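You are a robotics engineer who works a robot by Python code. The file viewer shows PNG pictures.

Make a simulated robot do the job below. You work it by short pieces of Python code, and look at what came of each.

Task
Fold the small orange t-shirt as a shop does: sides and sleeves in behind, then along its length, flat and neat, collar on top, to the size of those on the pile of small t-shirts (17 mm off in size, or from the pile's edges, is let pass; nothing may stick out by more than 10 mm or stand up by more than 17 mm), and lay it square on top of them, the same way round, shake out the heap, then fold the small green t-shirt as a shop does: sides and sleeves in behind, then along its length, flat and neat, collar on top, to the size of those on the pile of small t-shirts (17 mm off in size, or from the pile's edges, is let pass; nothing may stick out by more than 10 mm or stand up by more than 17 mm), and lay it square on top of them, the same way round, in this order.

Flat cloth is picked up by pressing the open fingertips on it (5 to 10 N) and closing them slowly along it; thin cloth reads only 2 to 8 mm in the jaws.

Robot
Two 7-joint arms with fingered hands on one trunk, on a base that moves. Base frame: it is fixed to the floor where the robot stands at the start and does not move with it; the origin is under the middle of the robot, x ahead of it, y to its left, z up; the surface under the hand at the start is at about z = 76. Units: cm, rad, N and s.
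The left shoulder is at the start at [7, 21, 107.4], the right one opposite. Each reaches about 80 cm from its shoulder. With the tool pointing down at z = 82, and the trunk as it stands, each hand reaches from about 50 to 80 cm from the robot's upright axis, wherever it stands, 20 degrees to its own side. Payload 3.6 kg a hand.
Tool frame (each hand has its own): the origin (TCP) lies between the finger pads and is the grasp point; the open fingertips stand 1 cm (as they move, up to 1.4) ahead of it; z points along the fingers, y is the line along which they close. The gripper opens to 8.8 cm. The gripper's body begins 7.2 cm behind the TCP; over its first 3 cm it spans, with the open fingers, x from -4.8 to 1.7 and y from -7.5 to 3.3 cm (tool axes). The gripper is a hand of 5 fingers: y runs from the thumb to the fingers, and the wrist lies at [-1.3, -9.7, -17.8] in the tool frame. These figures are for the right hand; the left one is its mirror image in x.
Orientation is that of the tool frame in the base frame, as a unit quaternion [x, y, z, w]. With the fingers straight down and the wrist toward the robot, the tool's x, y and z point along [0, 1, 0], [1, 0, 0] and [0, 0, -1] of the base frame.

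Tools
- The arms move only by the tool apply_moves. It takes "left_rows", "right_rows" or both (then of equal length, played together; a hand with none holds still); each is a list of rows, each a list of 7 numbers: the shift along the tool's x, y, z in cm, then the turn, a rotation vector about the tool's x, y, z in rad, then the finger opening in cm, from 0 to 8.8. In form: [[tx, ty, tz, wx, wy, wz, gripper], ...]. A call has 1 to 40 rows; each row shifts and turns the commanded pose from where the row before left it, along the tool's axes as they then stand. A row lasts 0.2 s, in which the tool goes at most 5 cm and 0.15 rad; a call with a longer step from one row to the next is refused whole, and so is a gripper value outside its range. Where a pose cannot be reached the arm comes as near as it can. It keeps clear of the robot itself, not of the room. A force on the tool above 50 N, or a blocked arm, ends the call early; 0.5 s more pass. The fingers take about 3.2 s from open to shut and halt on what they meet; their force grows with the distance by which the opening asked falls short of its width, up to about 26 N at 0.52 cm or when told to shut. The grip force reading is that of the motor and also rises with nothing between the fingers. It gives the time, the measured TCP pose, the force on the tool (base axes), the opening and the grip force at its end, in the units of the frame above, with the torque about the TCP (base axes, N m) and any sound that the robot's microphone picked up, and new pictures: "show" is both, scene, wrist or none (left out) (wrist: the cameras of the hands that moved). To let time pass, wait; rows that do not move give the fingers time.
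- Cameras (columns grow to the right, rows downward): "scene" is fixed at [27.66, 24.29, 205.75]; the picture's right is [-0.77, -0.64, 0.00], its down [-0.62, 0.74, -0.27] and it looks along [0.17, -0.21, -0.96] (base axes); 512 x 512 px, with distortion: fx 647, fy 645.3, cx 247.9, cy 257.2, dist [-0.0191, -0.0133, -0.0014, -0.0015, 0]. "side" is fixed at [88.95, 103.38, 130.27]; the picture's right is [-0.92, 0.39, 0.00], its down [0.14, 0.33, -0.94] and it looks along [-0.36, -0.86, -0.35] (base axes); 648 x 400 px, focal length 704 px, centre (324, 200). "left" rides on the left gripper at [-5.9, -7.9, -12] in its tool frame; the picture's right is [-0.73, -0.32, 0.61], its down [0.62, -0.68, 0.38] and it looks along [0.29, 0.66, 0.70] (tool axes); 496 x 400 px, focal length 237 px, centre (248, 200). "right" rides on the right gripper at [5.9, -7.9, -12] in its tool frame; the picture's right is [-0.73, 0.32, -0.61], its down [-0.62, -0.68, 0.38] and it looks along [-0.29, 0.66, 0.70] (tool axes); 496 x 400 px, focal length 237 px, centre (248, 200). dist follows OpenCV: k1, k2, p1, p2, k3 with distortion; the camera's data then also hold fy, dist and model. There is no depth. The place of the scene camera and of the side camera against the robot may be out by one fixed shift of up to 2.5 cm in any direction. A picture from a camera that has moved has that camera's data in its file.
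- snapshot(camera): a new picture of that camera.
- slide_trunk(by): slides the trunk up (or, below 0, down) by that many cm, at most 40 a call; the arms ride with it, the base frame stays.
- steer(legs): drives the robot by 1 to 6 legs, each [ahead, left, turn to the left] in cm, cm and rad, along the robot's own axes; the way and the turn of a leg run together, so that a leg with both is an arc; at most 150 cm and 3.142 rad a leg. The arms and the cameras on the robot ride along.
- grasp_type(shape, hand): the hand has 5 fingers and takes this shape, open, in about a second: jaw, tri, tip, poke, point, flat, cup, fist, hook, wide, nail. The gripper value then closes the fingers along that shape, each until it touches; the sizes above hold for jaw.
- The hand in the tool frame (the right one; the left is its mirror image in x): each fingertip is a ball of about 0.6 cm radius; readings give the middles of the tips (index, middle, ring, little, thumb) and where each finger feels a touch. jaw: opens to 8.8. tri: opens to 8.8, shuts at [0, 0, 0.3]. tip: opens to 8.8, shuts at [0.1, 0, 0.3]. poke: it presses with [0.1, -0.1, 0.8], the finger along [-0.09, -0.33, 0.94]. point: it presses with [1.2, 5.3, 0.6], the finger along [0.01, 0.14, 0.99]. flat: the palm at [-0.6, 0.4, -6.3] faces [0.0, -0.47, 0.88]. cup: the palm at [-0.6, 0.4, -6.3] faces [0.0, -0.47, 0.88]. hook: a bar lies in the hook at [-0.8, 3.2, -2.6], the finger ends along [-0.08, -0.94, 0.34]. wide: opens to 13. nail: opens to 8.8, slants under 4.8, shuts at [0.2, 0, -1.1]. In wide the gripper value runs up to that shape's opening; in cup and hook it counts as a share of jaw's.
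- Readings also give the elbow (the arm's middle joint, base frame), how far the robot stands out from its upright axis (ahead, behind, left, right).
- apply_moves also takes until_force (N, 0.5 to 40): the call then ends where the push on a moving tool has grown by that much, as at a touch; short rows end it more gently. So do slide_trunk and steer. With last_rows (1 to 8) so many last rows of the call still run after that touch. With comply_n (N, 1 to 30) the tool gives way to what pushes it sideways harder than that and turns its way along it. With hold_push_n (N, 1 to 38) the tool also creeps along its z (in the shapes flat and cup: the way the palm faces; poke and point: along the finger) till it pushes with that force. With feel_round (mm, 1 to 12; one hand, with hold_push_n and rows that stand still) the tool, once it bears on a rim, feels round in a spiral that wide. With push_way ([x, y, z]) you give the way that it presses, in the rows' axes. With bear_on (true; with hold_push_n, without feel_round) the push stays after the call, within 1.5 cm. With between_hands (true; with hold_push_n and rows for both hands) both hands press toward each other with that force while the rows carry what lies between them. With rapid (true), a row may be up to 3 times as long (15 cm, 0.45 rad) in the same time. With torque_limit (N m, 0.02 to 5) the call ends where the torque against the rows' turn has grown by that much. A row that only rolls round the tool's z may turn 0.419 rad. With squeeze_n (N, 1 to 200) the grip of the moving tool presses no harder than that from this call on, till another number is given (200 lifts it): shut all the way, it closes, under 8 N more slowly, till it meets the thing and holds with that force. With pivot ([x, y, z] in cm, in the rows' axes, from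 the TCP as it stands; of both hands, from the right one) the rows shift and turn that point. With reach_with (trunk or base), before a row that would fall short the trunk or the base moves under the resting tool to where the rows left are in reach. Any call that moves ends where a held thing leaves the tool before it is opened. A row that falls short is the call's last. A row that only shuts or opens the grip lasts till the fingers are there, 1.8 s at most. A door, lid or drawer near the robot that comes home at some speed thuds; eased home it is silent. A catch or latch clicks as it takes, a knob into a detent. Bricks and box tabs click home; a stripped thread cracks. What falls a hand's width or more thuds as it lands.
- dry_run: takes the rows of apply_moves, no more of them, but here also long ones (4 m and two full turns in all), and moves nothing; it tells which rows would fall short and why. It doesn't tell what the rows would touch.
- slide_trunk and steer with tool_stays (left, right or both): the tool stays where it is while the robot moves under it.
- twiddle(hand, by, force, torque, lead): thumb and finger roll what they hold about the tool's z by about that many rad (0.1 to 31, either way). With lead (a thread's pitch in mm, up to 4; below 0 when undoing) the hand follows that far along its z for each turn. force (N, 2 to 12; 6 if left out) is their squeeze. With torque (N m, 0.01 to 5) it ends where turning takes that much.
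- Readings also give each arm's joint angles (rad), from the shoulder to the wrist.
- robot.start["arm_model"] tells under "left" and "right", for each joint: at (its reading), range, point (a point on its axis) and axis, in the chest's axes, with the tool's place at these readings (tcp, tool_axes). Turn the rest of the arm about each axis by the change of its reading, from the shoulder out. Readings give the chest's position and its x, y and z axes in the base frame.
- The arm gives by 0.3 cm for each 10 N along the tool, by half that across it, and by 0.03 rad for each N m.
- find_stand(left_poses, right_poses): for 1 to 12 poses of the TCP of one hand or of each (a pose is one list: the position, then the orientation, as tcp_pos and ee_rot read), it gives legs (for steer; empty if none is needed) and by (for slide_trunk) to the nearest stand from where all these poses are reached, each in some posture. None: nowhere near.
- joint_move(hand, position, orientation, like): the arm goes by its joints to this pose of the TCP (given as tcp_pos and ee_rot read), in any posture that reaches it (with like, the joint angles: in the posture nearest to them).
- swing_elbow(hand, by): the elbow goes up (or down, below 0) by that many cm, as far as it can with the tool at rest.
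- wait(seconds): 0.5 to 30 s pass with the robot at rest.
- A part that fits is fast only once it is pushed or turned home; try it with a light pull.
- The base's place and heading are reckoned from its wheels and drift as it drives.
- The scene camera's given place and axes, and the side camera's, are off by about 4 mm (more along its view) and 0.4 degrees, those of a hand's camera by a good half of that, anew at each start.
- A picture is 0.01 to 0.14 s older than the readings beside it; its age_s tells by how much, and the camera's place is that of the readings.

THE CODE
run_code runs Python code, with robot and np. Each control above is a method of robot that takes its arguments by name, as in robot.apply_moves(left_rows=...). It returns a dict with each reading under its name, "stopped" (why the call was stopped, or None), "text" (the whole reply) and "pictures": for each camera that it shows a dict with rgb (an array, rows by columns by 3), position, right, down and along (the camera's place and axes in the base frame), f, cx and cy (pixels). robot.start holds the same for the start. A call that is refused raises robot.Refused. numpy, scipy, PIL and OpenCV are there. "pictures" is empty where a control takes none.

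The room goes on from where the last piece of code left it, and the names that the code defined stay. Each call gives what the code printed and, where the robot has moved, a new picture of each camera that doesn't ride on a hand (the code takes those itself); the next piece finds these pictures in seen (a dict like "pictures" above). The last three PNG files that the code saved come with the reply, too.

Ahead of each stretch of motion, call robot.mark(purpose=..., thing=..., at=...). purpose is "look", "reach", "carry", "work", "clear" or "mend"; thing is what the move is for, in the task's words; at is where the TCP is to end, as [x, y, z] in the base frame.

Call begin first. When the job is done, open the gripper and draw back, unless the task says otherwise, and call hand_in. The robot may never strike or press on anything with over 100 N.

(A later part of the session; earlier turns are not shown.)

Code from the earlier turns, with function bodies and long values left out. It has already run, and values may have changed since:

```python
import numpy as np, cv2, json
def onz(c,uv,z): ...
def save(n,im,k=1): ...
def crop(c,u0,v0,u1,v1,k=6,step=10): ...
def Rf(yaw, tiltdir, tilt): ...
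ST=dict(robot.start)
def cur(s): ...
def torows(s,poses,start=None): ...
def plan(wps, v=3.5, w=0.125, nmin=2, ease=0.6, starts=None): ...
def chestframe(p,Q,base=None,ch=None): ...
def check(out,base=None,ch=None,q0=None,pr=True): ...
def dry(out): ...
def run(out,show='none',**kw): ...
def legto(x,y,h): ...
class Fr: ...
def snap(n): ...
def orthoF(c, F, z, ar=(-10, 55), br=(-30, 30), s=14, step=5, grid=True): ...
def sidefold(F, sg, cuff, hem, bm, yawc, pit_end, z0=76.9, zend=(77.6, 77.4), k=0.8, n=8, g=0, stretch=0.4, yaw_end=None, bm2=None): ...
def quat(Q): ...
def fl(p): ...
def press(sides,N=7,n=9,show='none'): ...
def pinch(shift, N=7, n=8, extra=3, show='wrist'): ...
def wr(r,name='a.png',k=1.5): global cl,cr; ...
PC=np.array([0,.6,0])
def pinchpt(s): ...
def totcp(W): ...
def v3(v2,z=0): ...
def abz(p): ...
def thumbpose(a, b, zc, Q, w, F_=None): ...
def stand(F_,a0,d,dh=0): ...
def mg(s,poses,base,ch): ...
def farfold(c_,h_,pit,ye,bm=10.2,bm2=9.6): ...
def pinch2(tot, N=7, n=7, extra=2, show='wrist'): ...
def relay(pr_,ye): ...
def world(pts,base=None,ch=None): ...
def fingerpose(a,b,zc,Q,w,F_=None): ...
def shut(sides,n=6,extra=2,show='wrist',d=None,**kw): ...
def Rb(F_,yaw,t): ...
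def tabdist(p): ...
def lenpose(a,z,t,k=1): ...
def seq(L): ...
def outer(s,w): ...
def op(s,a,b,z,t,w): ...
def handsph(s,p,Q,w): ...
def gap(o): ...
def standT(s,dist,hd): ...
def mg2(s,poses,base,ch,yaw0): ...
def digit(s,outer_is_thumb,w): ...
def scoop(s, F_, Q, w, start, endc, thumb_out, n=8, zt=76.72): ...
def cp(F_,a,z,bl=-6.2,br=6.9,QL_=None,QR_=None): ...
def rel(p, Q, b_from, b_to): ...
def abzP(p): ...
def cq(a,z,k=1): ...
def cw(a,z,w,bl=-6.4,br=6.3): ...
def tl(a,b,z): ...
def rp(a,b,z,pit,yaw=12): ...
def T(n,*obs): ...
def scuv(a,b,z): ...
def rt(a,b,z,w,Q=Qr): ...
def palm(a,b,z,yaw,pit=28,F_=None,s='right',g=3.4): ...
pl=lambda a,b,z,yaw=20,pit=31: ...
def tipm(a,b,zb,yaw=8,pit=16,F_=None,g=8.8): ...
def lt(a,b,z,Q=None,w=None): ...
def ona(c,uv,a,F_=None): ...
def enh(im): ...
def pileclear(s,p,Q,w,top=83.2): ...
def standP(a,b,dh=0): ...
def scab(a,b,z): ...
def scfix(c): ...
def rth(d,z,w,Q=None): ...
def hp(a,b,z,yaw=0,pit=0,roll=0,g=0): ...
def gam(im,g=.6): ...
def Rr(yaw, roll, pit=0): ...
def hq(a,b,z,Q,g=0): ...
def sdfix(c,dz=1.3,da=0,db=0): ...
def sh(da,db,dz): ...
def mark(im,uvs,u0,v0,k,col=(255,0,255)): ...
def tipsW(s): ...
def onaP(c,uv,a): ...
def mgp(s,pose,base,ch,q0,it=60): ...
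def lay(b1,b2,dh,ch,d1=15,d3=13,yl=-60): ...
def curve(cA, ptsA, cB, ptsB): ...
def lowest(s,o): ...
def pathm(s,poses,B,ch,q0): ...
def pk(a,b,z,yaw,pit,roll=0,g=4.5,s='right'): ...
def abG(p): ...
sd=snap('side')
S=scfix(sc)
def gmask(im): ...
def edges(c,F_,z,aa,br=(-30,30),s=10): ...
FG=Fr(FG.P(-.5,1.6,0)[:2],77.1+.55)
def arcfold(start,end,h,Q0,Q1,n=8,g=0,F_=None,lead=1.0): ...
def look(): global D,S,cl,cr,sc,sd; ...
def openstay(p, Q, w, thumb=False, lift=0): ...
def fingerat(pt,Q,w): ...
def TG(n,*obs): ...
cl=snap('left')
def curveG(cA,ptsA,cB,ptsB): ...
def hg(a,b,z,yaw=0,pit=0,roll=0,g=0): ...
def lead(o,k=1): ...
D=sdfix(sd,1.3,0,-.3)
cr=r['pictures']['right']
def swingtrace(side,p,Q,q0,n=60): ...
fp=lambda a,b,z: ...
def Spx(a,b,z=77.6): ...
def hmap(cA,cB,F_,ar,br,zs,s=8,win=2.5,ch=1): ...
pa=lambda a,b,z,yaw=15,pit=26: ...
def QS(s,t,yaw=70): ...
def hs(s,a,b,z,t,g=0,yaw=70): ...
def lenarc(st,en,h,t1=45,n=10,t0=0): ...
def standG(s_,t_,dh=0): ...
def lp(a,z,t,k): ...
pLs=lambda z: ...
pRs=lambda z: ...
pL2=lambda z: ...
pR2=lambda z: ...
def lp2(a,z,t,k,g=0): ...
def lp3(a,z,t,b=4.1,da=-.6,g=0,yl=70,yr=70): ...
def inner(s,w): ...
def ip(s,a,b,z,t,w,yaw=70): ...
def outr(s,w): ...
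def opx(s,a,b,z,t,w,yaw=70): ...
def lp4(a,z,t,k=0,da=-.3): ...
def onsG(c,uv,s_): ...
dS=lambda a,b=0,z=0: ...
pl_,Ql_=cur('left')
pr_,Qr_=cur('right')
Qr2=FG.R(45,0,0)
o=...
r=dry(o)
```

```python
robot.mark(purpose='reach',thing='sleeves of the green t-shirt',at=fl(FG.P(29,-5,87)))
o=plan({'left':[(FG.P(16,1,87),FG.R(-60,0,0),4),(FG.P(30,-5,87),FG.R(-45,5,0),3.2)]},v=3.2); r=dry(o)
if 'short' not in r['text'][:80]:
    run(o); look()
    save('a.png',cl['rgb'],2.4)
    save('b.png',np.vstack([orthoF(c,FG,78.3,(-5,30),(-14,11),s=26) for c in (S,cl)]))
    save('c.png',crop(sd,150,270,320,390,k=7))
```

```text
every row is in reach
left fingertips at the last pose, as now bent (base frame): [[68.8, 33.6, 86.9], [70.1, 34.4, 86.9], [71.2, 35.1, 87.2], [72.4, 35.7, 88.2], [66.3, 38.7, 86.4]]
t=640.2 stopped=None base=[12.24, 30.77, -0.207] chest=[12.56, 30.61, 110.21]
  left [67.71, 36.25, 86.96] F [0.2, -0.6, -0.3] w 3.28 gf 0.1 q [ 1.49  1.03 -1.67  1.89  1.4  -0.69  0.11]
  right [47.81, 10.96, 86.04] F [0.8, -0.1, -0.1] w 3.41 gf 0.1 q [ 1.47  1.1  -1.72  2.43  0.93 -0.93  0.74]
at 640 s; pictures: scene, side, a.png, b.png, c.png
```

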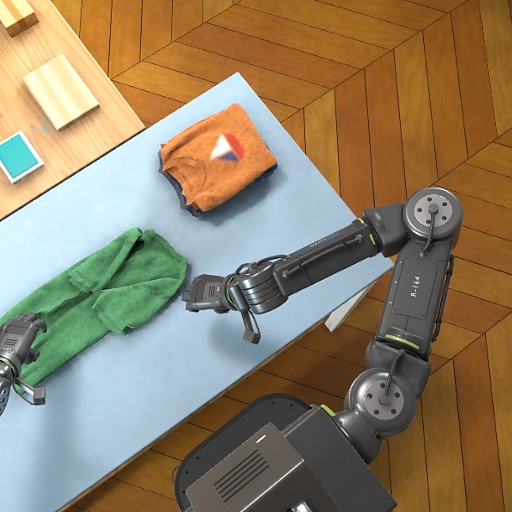

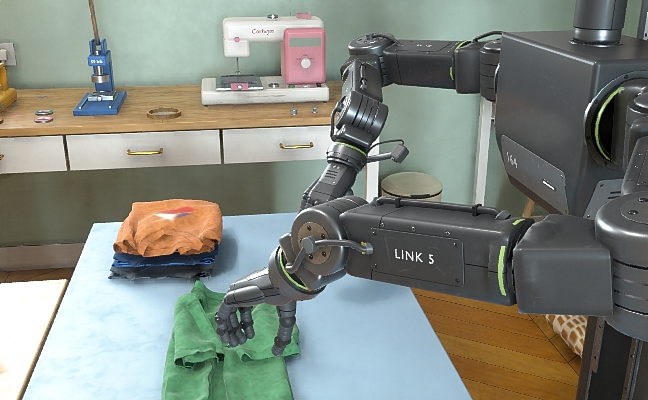

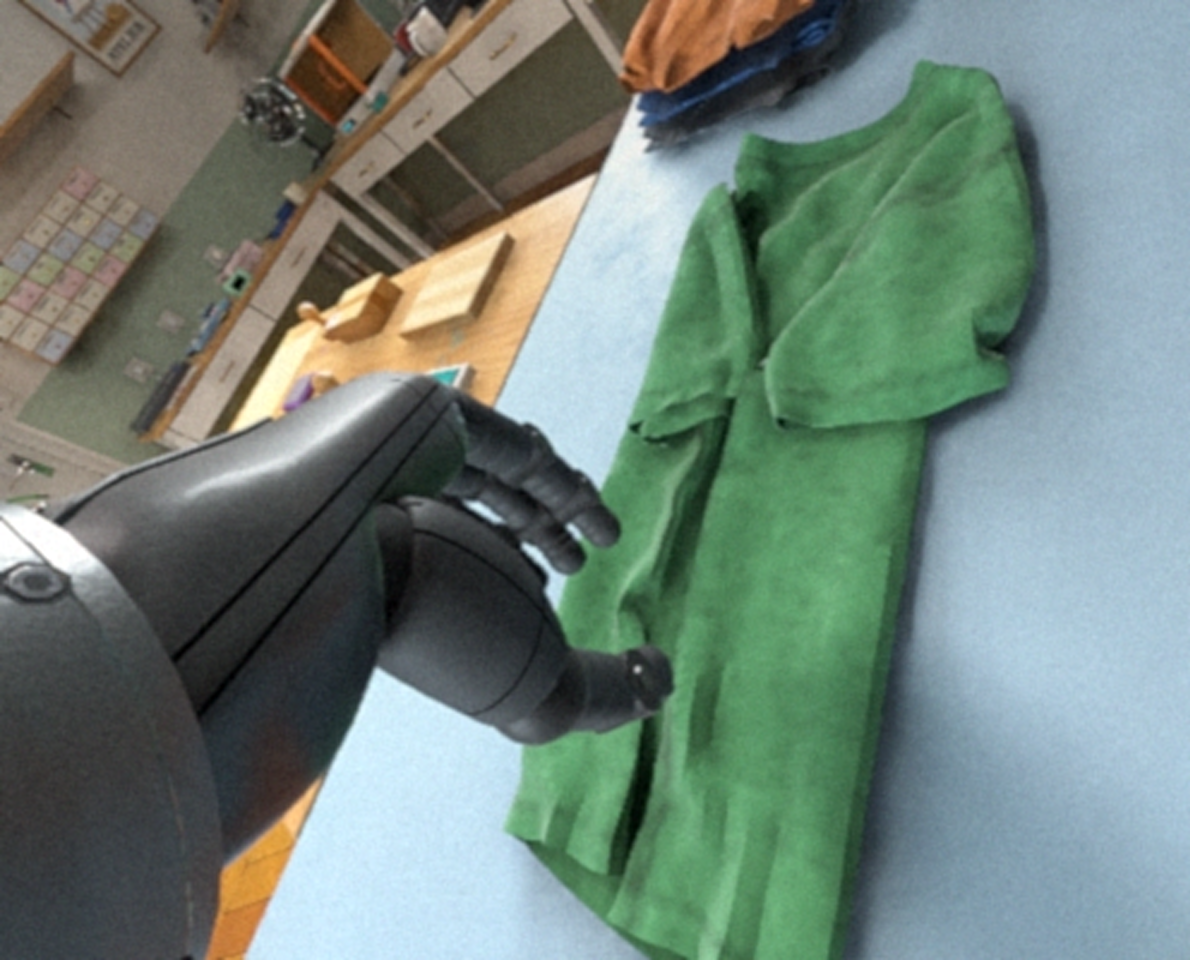

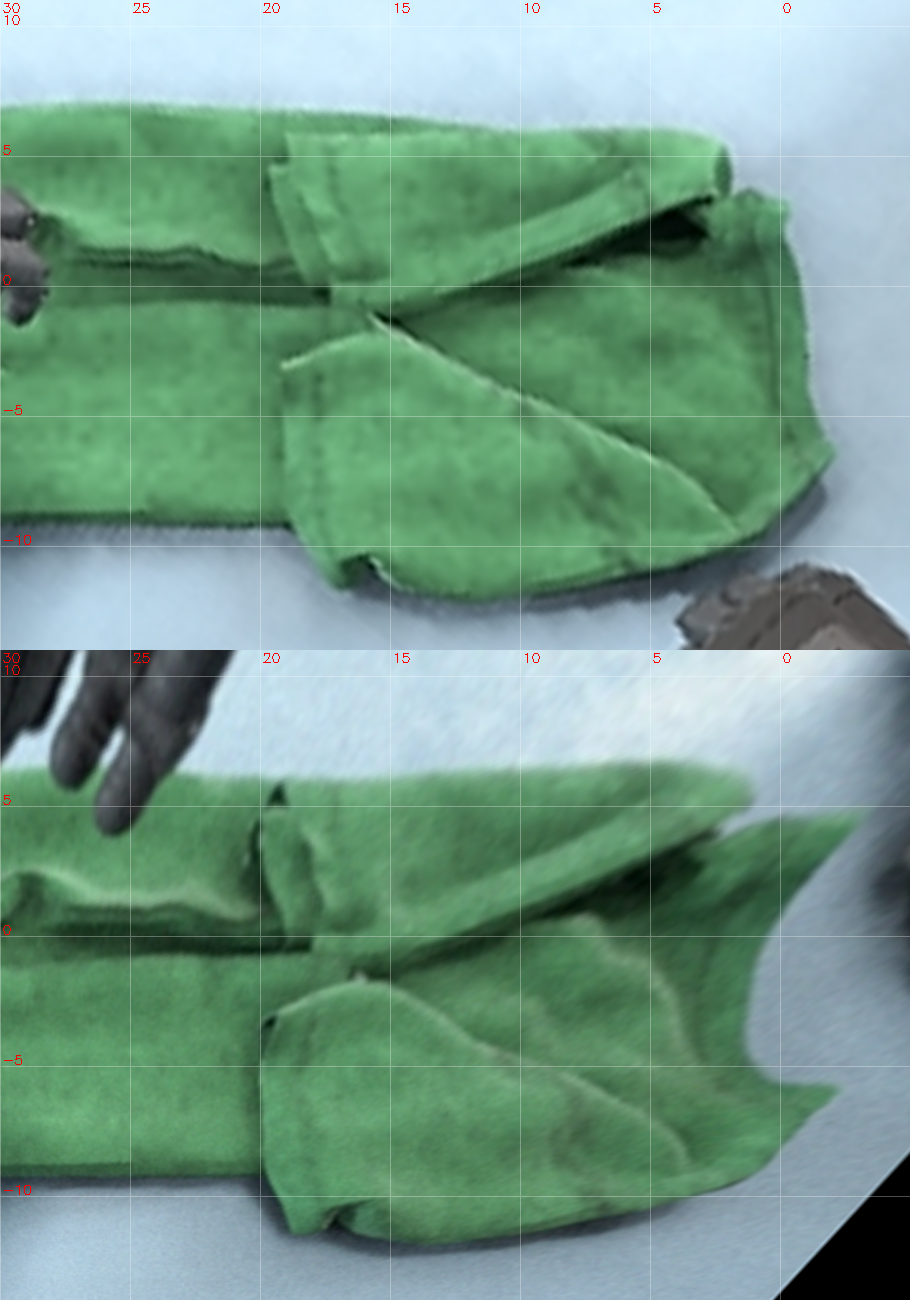

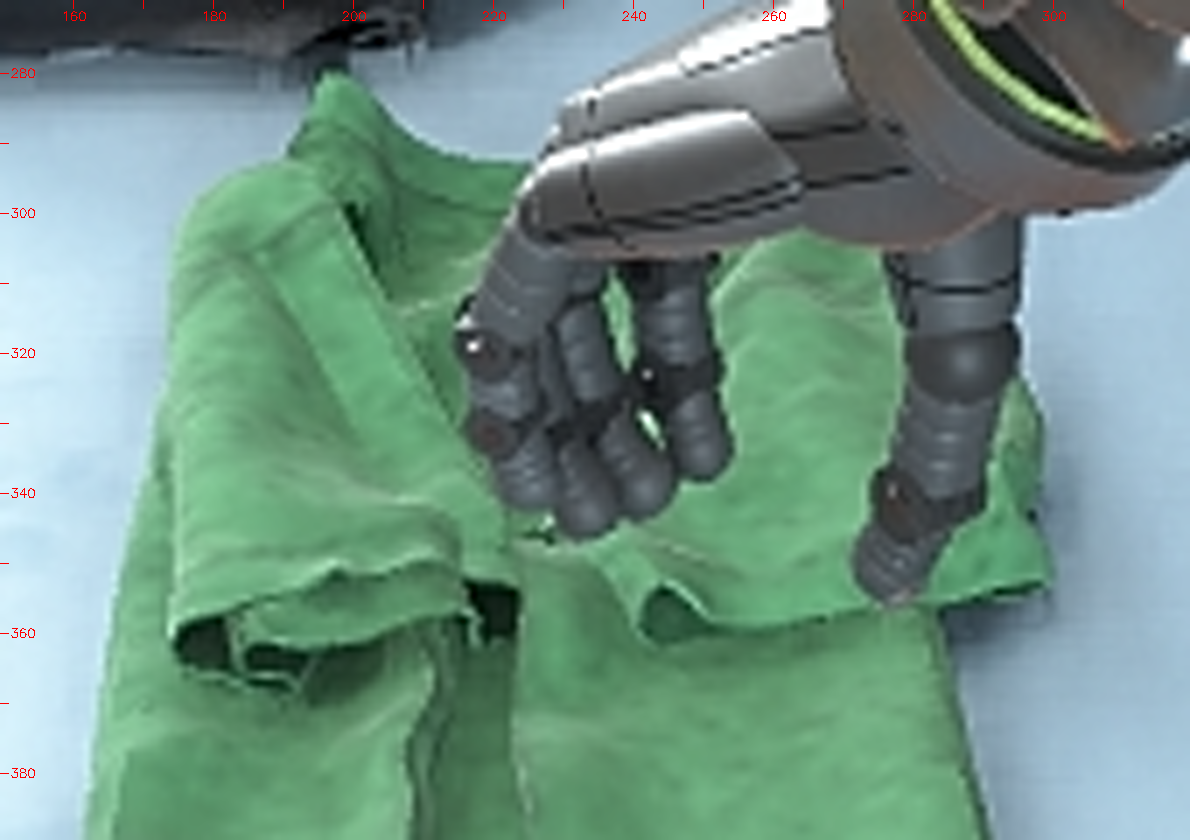

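```python
zs=np.arange(76,82,.12)
for nm,cA,cB in (('S-cl',S,cl),('S-D',S,D)):
    ar=(-3,30);br=(-13,9); Z,Cc=hmap(cA,cB,FG,ar,br,zs,win=2.0)
    print(nm,'s=',list(range(28,-1,-2)))
    for t in (6,4,2,0,-2,-4,-6,-8,-10):
        print('%3d'%t,' '.join(('%.1f'%Z[int((br[1]-t)*8),int((ar[1]-a)*8)] if Cc[int((br[1]-t)*8),int((ar[1]-a)*8)]>.55 else '  . ') for a in range(28,-1,-2)))
P_=lambda a,b: Spx(a,b,78.3)
TG('near low corner',(S,P_(19.2,-3.1)),(D,(243,361)),(cl,(780/2.4,426/2.4)))
TG('near top corner',(S,P_(17.1,-11.6)),(D,(299,353)),(cl,(1007/2.4,386/2.4)))
TG('far top corner',(S,P_(19,5.8)),(D,(174,358)),(cl,(632/2.4,425/2.4)))
TG('far low corner',(S,P_(17.3,-.7)),(D,(223,354)),(cl,(735/2.4,398/2.4)))
TG('far shoulder',(S,P_(2.0,4.7)),(D,(187,293)),(cl,(722/2.4,185/2.4)))
TG('far neck',(S,P_(-.3,3.3)),(D,(196,280)),(cl,(748/2.4,134/2.4)))
TG('near neck',(S,P_(-2,-6.4)),(cl,(920/2.4,62/2.4)))
TG('near sh',(S,P_(1.7,-9.3)),(cl,(975/2.4,112/2.4)))
```

```text
S-cl s= [28, 26, 24, 22, 20, 18, 16, 14, 12, 10, 8, 6, 4, 2, 0]
  6 76.6   .    .    .  77.1 76.7   .    .    .  79.0 79.2 79.4 79.1   .    . 
  4 77.2   .  76.7 77.1 77.6   .    .  80.2 78.6 78.8   .  79.5 76.4   .    . 
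  2   .  77.6 77.7 77.6 77.4   .  78.3 78.2 80.7 81.6 80.9 78.0 76.8   .    . 
  0   .  77.9 77.9 77.8 77.9   .  78.0 78.4 81.3 81.2 76.8 77.2 76.8 76.7   . 
 -2 77.2 77.3 77.3 77.1 78.2 78.2 78.3 78.0 80.3 77.4 76.7 76.6 77.1 76.6 76.4
 -4 76.6 76.5 76.6 76.6 77.0 77.4 77.9 78.2 80.4 77.6   .  77.9 77.2 81.6 76.6
 -6 76.6 76.6 76.7 76.6 77.1 77.6 77.7 77.9 78.0 78.0 78.2 77.9 77.8   .  77.3
 -8 77.0 77.0 77.1 77.2 77.0 77.7 78.0 78.0 78.0 77.7 78.0 77.7 77.7 77.6 81.2
-10 76.0 79.2 78.8 76.0 76.7 77.0 77.6 78.3 77.4 76.0 76.0 76.0 76.0 76.5   . 
S-D s= [28, 26, 24, 22, 20, 18, 16, 14, 12, 10, 8, 6, 4, 2, 0]
  6 77.8 76.8 78.5 78.5 76.7   .    .    .  81.3   .    .  80.3 79.7 81.2 80.3
  4   .    .    .  78.6 78.9   .    .    .  79.5 78.0 78.8 79.8 80.0   .    . 
  2 80.9   .  77.4 76.7 76.0   .    .    .  78.3 78.2 78.5 79.1 79.6   .    . 
  0   .    .    .  77.1 76.4 76.1 80.8 78.2 78.2   .    .    .  79.8   .    . 
 -2   .    .    .    .    .    .    .  79.6   .    .    .    .    .    .  76.8
 -4   .    .    .    .  78.0   .    .    .    .    .    .    .    .    .  77.7
 -6   .  77.7 77.7 76.5 78.2   .    .  78.0 78.0 77.2   .    .    .    .  79.5
 -8   .    .  77.0 76.2 76.0   .    .  81.6   .    .    .    .    .    .    . 
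-10   .    .  76.5 76.4 77.3 78.0   .    .    .    .    .  81.2 80.4   .    . 
near low corner [19.32 -3.   77.96] [0.1  0.23 0.3 ]
near top corner [ 17.3  -11.06  76.81] [0.21 0.45 0.43]
far top corner [18.98  5.68 78.87] [0.1  0.66 0.6 ]
far low corner [17.51 -0.46 78.11] [0.26 0.3  0.41]
far shoulder [ 2.16  4.27 79.46] [0.08 0.53 0.58]
far neck [-0.13  2.66 80.39] [0.11 0.55 0.51]
near neck [-1.99 -6.2  78.24] [0.18 0.18]
near sh [ 1.6  -8.73 76.77] [0.17 0.17]
at 640 s; pictures: none, as the robot has not moved
```

```python
Qn=FG.R(-5,-4,0)
pn=lambda z: fingerpose(18.0,-1.2,z,Qn,2.6,FG)
Qf=FG.R(55,0,0)
robot.mark(purpose='mend',thing='near sleeve of the green t-shirt',at=fl(pn(77.6)))
o=plan({'left':[(pn(84)+dS(2,0,0),Qn,2.6),(pn(80.0),Qn,2.6)],'right':[(FG.P(-2,-12,87.5),FG.R(50,0,0),4),(FG.P(-3,-6,87.5),Qf,5)]},v=3.0)
print(gap(o).min(),min(pileclear('right',*x) for x in o['right'])); r=dry(o)
if 'short' not in r['text'][:80]:
    clQ=cl; run(o); look()
    save('a.png',crop(cl,200,130,400,330,k=5))
    save('b.png',cr['rgb'],2.4)
```

```text
10.481103644638852 7.259387169657197
every row is in reach
left fingertips at the last pose, as now bent (base frame): [[69.0, 23.1, 79.9], [69.4, 24.5, 80.0], [69.9, 25.8, 80.3], [70.5, 26.9, 81.3], [64.9, 25.0, 80.4]]
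right fingertips at the last pose, as now bent (base frame): [[61.0, 6.1, 87.2], [62.0, 5.1, 87.2], [63.0, 4.1, 87.5], [64.0, 3.3, 88.5], [57.9, 2.6, 87.2]]
t=642.8 stopped=None base=[12.24, 30.77, -0.207] chest=[12.61, 30.52, 110.3]
  left [67.02, 24.22, 80.44] F [-0.2, 0.1, -0.3] w 2.44 gf 0.0 q [ 1.39  0.5  -1.7   1.73  0.81 -1.19  1.32]
  right [59.69, 4.28, 87.5] F [0.2, 0.2, 0.1] w 5.02 gf 0.0 q [ 1.56  0.99 -1.71  1.86  1.58 -0.79 -0.1 ]
at 643 s; pictures: scene, side, a.png, b.png
```

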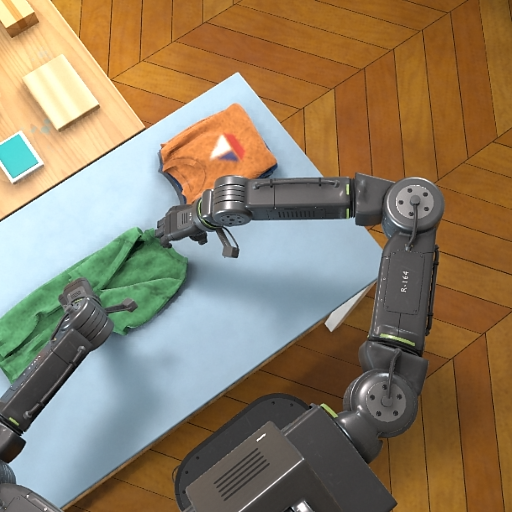

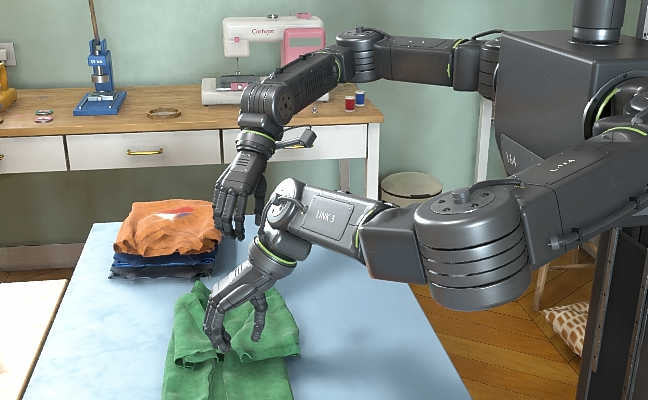

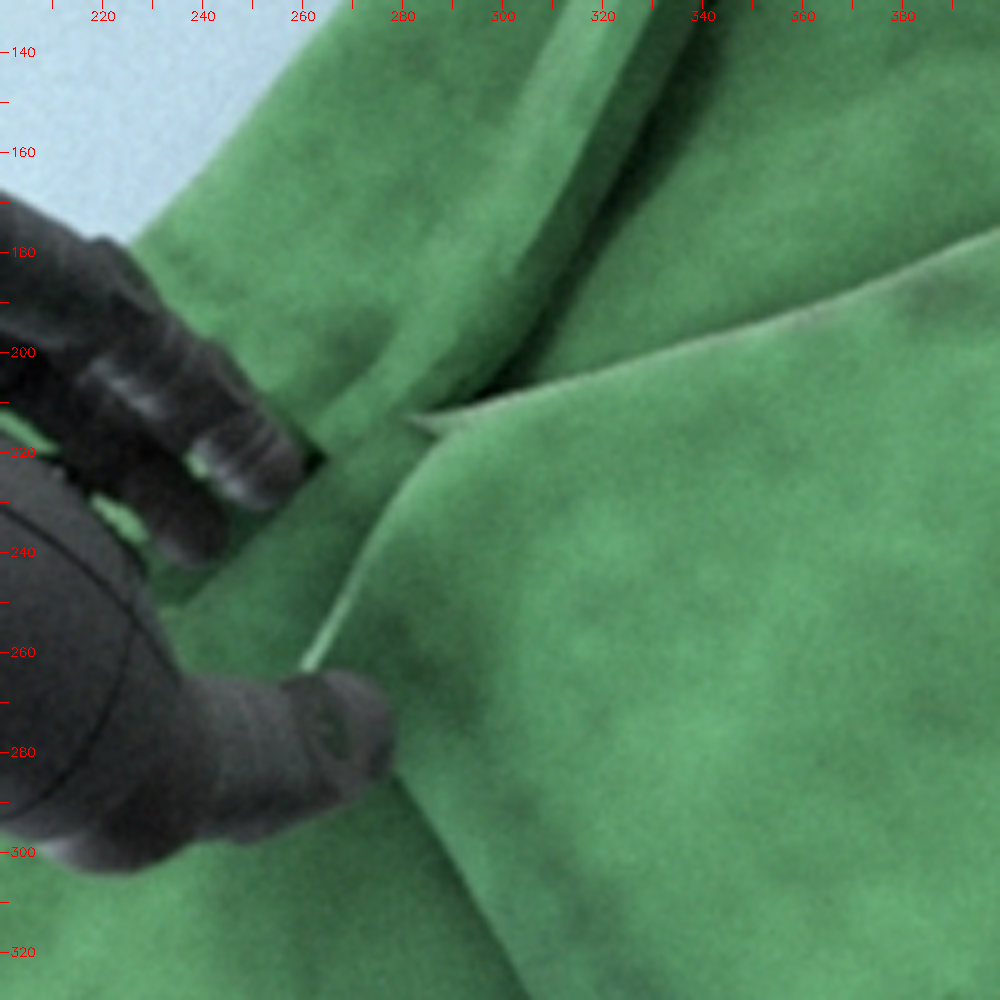

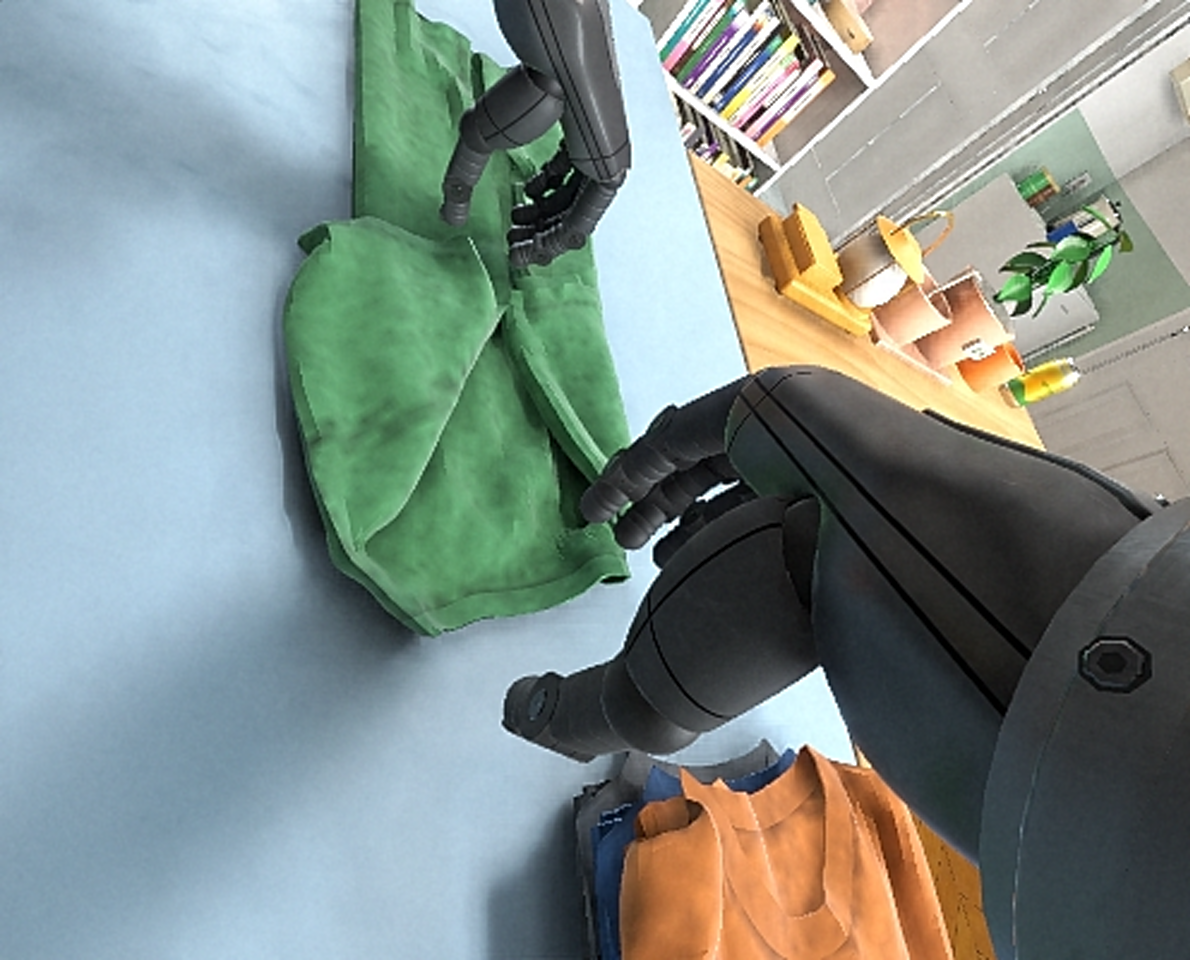

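```python
curveG(cl,[(262,262),(272,243),(283,224)],cr,[(470/2.4,237/2.4),(485/2.4,270/2.4),(497/2.4,305/2.4),(495/2.4,325/2.4)])
for uv in [(240,248),(262,225)]: print(abG(onz(cl,uv,77.5)).round(1))
print([abG(t).round(1) for t in tipsW('left')])
```

```text
(262, 262) [19.1 -3.3 78.6] 0.11
(272, 243) [17.5 -3.1 79.2] 0.0
(283, 224) [16.2 -2.4 78.9] 0.0
[20.7 -0.5 77.5]
[18.  -0.4 77.5]
[array([17.5, -1.3, 80. ]), array([18.9, -1.2, 80. ]), array([20.2, -0.9, 80.3]), array([21.4, -0.6, 81.2]), array([18.3, -5. , 80.3])]
at 643 s; pictures: none, as the robot has not moved
```

```python
pe=FG.P(18.0,-2.5,77.8)-Qn@PC
o=plan({'left':[(pn(77.8),Qn,2.6),(pe,Qn,0)]},v=.9,ease=.3); o['left']+=[o['left'][-1]]*3
r=dry(o)
if 'short' not in r['text'][:80]:
    run(o); c1=snap('left')
    o=plan({'left':[hg(18.1,-2.0,79.3,-5,-4),hg(18.0,0,80.0,0,-4),hg(17.7,1.3,79.7,4,-4)]},v=1.0); run(o); look()
    save('a.png',np.hstack([crop(c1,200,130,400,330,k=4),crop(cl,200,130,400,330,k=4)]))
    save('b.png',crop(cr,100,40,290,280,k=4))
    save('c.png',orthoF(S,FG,78,(-5,30),(-14,11),s=26))
```

```text
every row is in reach
left fingertips at the last pose, as now bent (base frame): [[68.7, 23.2, 77.4], [69.2, 24.5, 77.3], [69.7, 25.8, 77.7], [70.2, 26.9, 78.7], [65.3, 24.8, 77.7]]
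t=646.5 stopped=None base=[12.24, 30.77, -0.207] chest=[12.61, 30.52, 110.25]
  left [67.09, 24.16, 77.86] F [0.3, 0.2, 0.4] w 0.21 gf 26.2 q [ 1.36  0.48 -1.73  1.69  0.77 -1.15  1.34]
  right [59.69, 4.27, 87.49] F [0.4, 0.1, 0.1] w 5.02 gf 0.0 q [ 1.56  0.99 -1.71  1.86  1.58 -0.79 -0.09]
t=649.0 stopped=None base=[12.24, 30.77, -0.207] chest=[12.62, 30.51, 110.25]
  left [70.62, 22.94, 79.72] F [-0.4, 0.3, -0.2] w 0.05 gf 26.3 q [ 1.38  0.4  -1.68  1.53  0.82 -1.22  1.38]
  right [59.69, 4.27, 87.49] F [0.1, 0.0, 0.1] w 5.02 gf 0.1 q [ 1.56  0.99 -1.71  1.87  1.58 -0.79 -0.09]
at 649 s; pictures: scene, side, a.png, b.png, c.png
```

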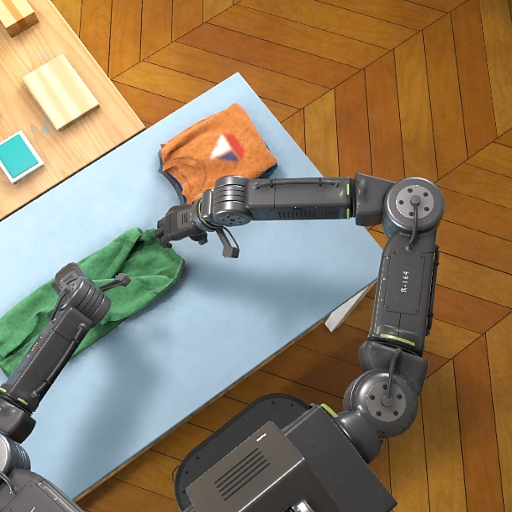

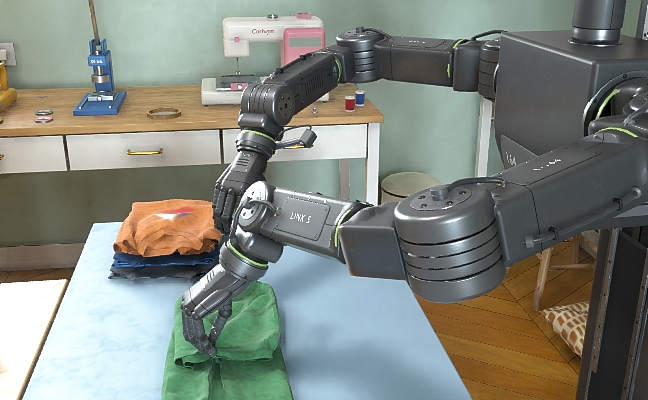

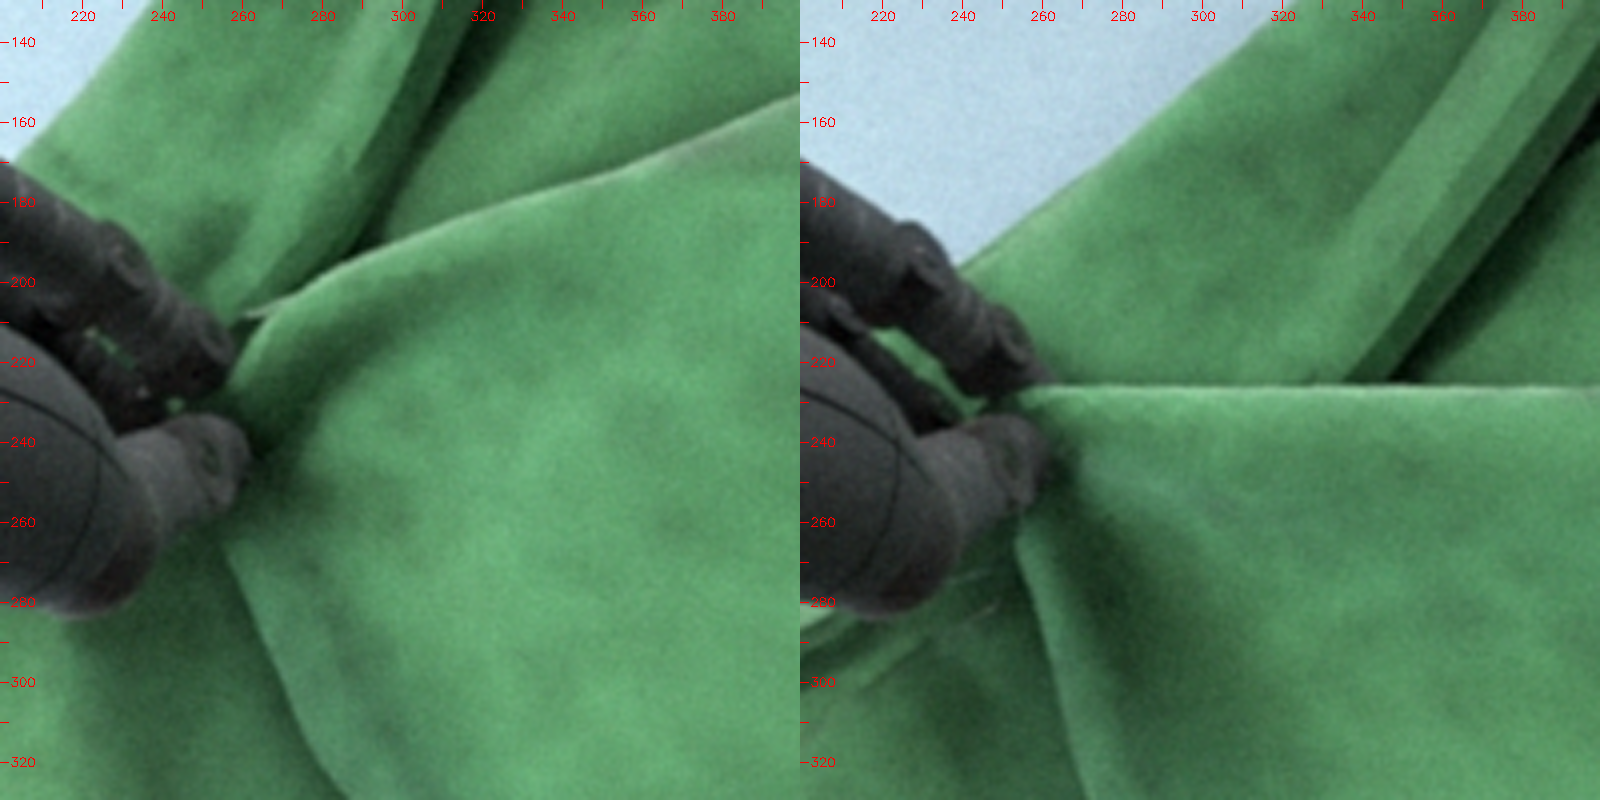

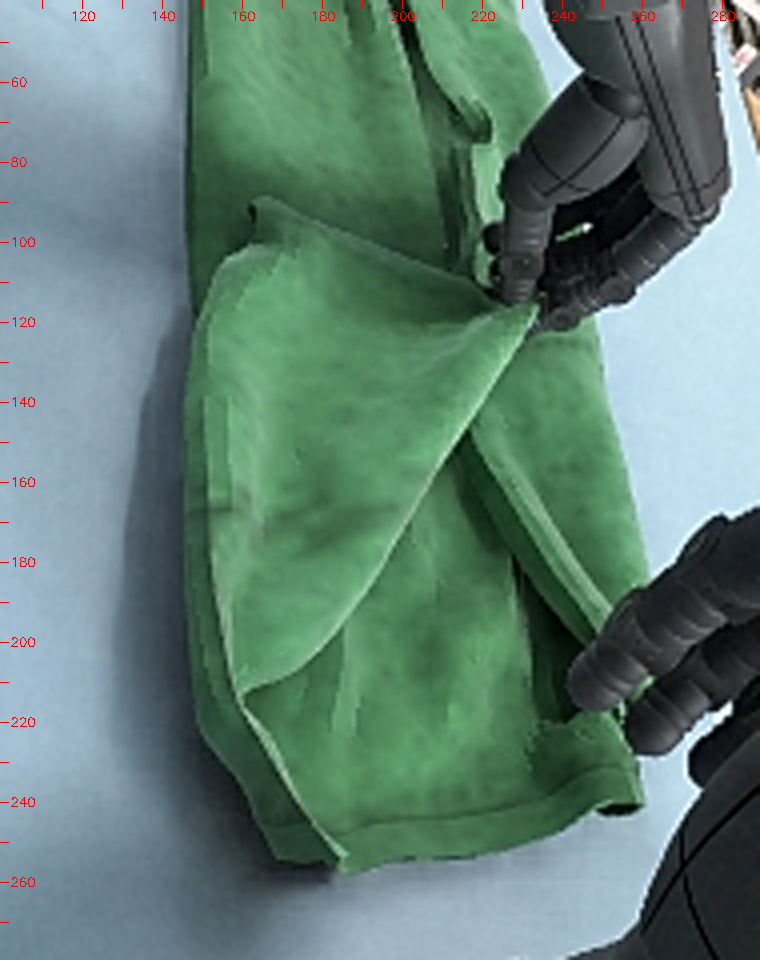

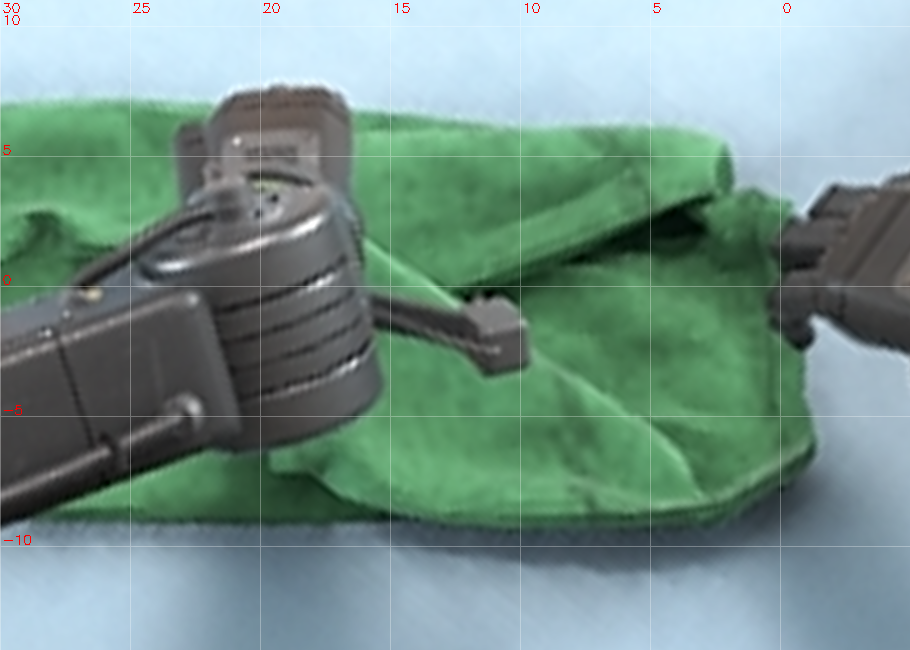

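```python
Qn2=FG.R(4,-4,0)
robot.mark(purpose='clear',thing='near sleeve of the green t-shirt',at=fl(FG.P(22,-3,87)))
o=plan({'left':[hg(17.0,1.9,79.2,4,-4),(thumbpose(17.0,1.6,79.5,Qn2,1.2,FG),Qn2,1.2),(thumbpose(17.0,1.6,79.7,Qn2,2.4,FG),Qn2,2.4)]},v=.7,ease=.3); o['left']+=[o['left'][-1]]*2
o2=plan({'left':[(thumbpose(17.1,1.7,82.5,Qn2,2.6,FG),Qn2,2.6),(FG.P(28,-3,88),FG.R(-45,0,0),3.7)]},v=3,starts={'left':o['left'][-1][:2]})
o2['left']=[(p,Q,max(g,2.4)) for p,Q,g in o2['left']]; o['left']+=o2['left']
r=dry(o)
if 'short' not in r['text'][:80]:
    run(o); look()
    save('a.png',crop(cl,230,20,470,260,k=4))
    save('b.png',crop(cr,100,40,290,280,k=4))
    save('c.png',orthoF(S,FG,78,(-5,30),(-14,11),s=26))
```

```text
every row is in reach
left fingertips at the last pose, as now bent (base frame): [[69.3, 32.7, 87.6], [70.4, 34.1, 87.8], [71.4, 35.0, 88.0], [72.5, 35.6, 89.0], [69.4, 33.6, 88.1]]
t=654.6 stopped=None base=[12.24, 30.77, -0.207] chest=[12.61, 30.58, 110.21]
  left [69.31, 33.86, 88.01] F [0.1, -0.2, -0.7] w 3.56 gf 0.0 q [ 1.49  0.9  -1.6   1.78  1.43 -0.84  0.12]
  right [59.71, 4.32, 87.49] F [0.1, 0.3, 0.4] w 5.02 gf 0.1 q [ 1.56  0.99 -1.71  1.86  1.58 -0.79 -0.1 ]
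at 655 s; pictures: scene, side, a.png, b.png, c.png
```

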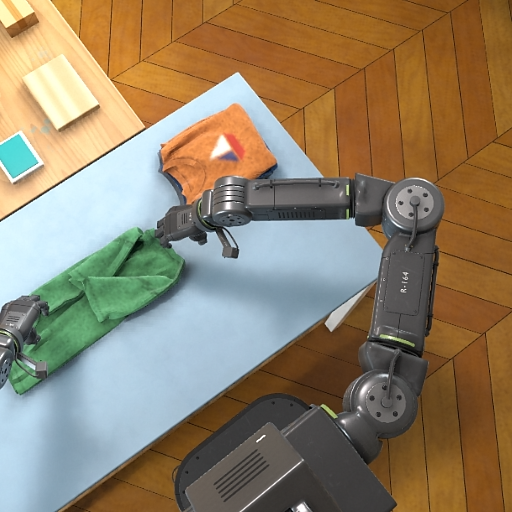

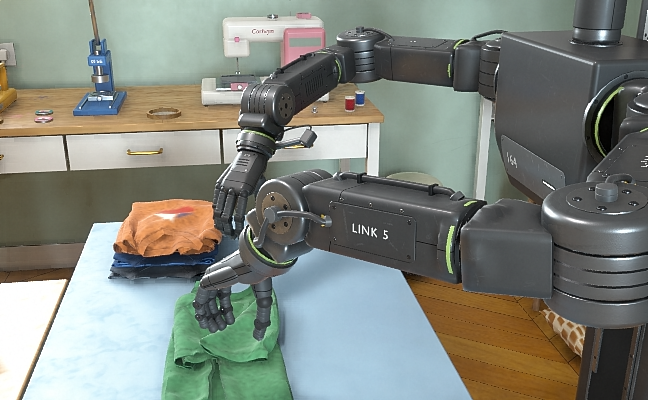

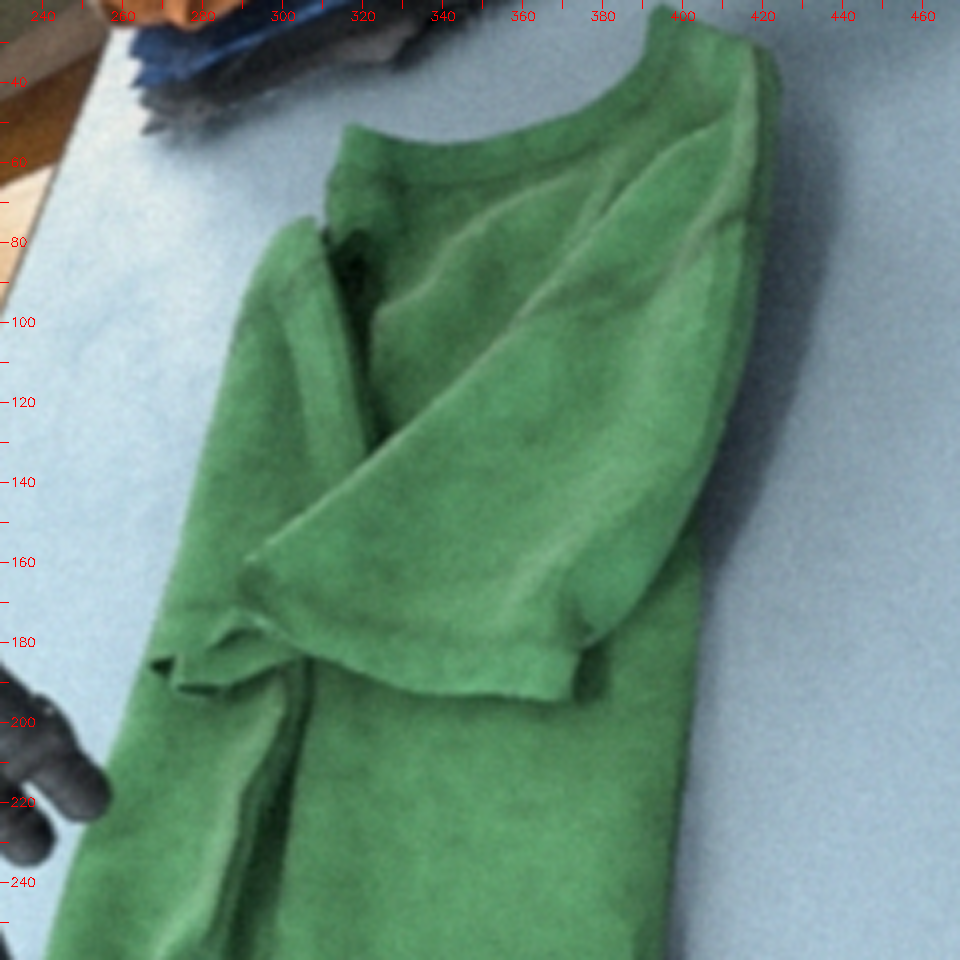

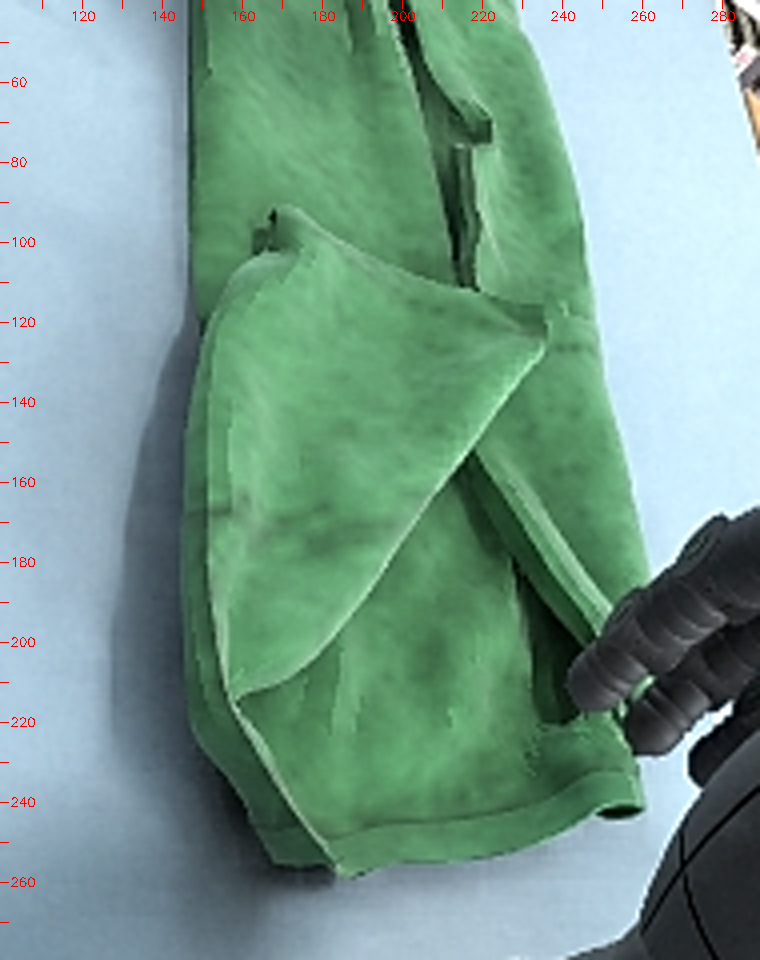

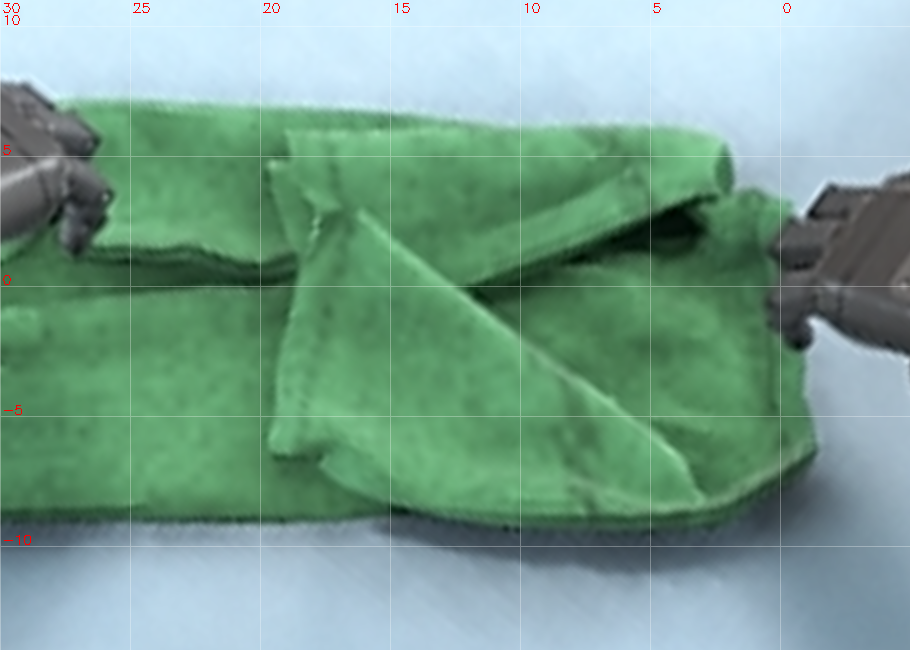

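```python
TG('root/rim',(cr,(158,213)),(cl,(414,49)))
TG('armhole rim',(cr,(153,166)),(cl,(412,76)))
TG('armhole outer',(cr,(146,168)),(cl,(419,76)))
TG('near neck',(cr,(185,258)),(cl,(394,21)))
TG('far neck',(cr,(260,241)),(cl,(316,51)))
TG('low corner',(cr,(236,125)),(cl,(291,160)))
TG('top corner',(cr,(168,92)),(cl,(372,194)))
TG('cross',(cr,(217,153)),(cl,(323,133)))
curveG(cr,[(152,130),(152,150),(154,190),(168,232)],cl,[(385,160),(400,120),(408,90),(415,60),(416,33),(405,26)])
zs=np.arange(76,82,.12)
for nm,cA,cB in (('S-cl',S,cl),('S-cr',S,cr)):
    ar=(-3,30);br=(-13,9); Z,Cc=hmap(cA,cB,FG,ar,br,zs,win=2.0)
    print(nm,'s=',list(range(22,-1,-2)))
    for t in (6,4,2,0,-2,-4,-6,-8):
        print('%3d'%t,' '.join(('%.1f'%Z[int((br[1]-t)*8),int((ar[1]-a)*8)] if Cc[int((br[1]-t)*8),int((ar[1]-a)*8)]>.55 else '  . ') for a in range(22,-1,-2)))
```

```text
root/rim [ 2.78 -8.06 77.78] [0.09 0.09]
armhole rim [ 7.45 -8.58 78.61] [0.1 0.1]
armhole outer [ 7.3  -9.12 78.23] [0.13 0.13]
near neck [-1.81 -5.85 78.57] [0.06 0.06]
far neck [-0.37  2.96 79.7 ] [0.04 0.04]
low corner [16.4   2.49 79.36] [0.01 0.01]
top corner [19.72 -6.35 77.44] [0.05 0.05]
cross [12.01 -0.01 77.73] [0.13 0.13]
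(152, 130) [ 9.2 -9.5 81.9] 0.3
(152, 150) [ 7.9 -9.2 80.7] 0.24
(154, 190) [ 7.5 -6.9 73.3] 0.0
(168, 232) [ 0.6 -7.5 78.9] 0.01
S-cl s= [22, 20, 18, 16, 14, 12, 10, 8, 6, 4, 2, 0]
  6   .  76.2   .    .    .    .  79.0 79.1 79.2 79.1   .    . 
  4 77.1 77.2 78.3 80.8 80.7 78.3 78.6 77.1 76.0 76.0   .  80.1
  2 77.4 77.4 78.2 78.9 78.8 81.4 79.4 76.7 78.2 77.8 77.9 76.0
  0 77.8 77.4 77.3 77.7 78.5 78.2 77.9   .  77.1 76.8   .    . 
 -2 76.6 76.8 77.1 77.2 78.2 78.2 78.0   .  77.7 76.7 76.4   . 
 -4 76.5 77.1 77.3 77.6 77.3 77.3 77.9 78.0 78.3   .  79.7 76.5
 -6 76.4 77.4 77.6 78.4 77.7 77.6 77.6 77.8 78.0 78.2   .    . 
 -8 76.8 76.7 77.8 78.2 78.2 76.1 76.0 76.0 76.0 78.3 78.3 81.4
S-cr s= [22, 20, 18, 16, 14, 12, 10, 8, 6, 4, 2, 0]
  6 77.8   .    .    .    .  78.5 79.0   .    .    .    .    . 
  4 77.1 78.6   .  80.7 79.7 78.3 78.8 78.8   .    .    .    . 
  2 77.6 77.8   .  79.4 78.4 77.9 78.3 78.8 79.4 77.6 78.2   . 
  0 77.7 78.0   .  78.5 77.7 77.7 78.2 77.9 78.0 77.2   .    . 
 -2 77.2 77.6 77.8 77.8 77.7 77.8 77.3 76.5 76.6 77.8 76.5   . 
 -4 77.0 77.6 77.7 77.7 77.4 77.6 78.0 77.8 76.6 76.6 76.1   . 
 -6 77.1   .  78.3 78.3 76.0 77.4 77.7 77.6 77.6 77.0 77.6   . 
 -8 77.1 76.0 76.0 76.0 76.0 78.0 79.1 78.5 78.3 77.9 78.3 79.0
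at 655 s; pictures: none, as the robot has not moved
```

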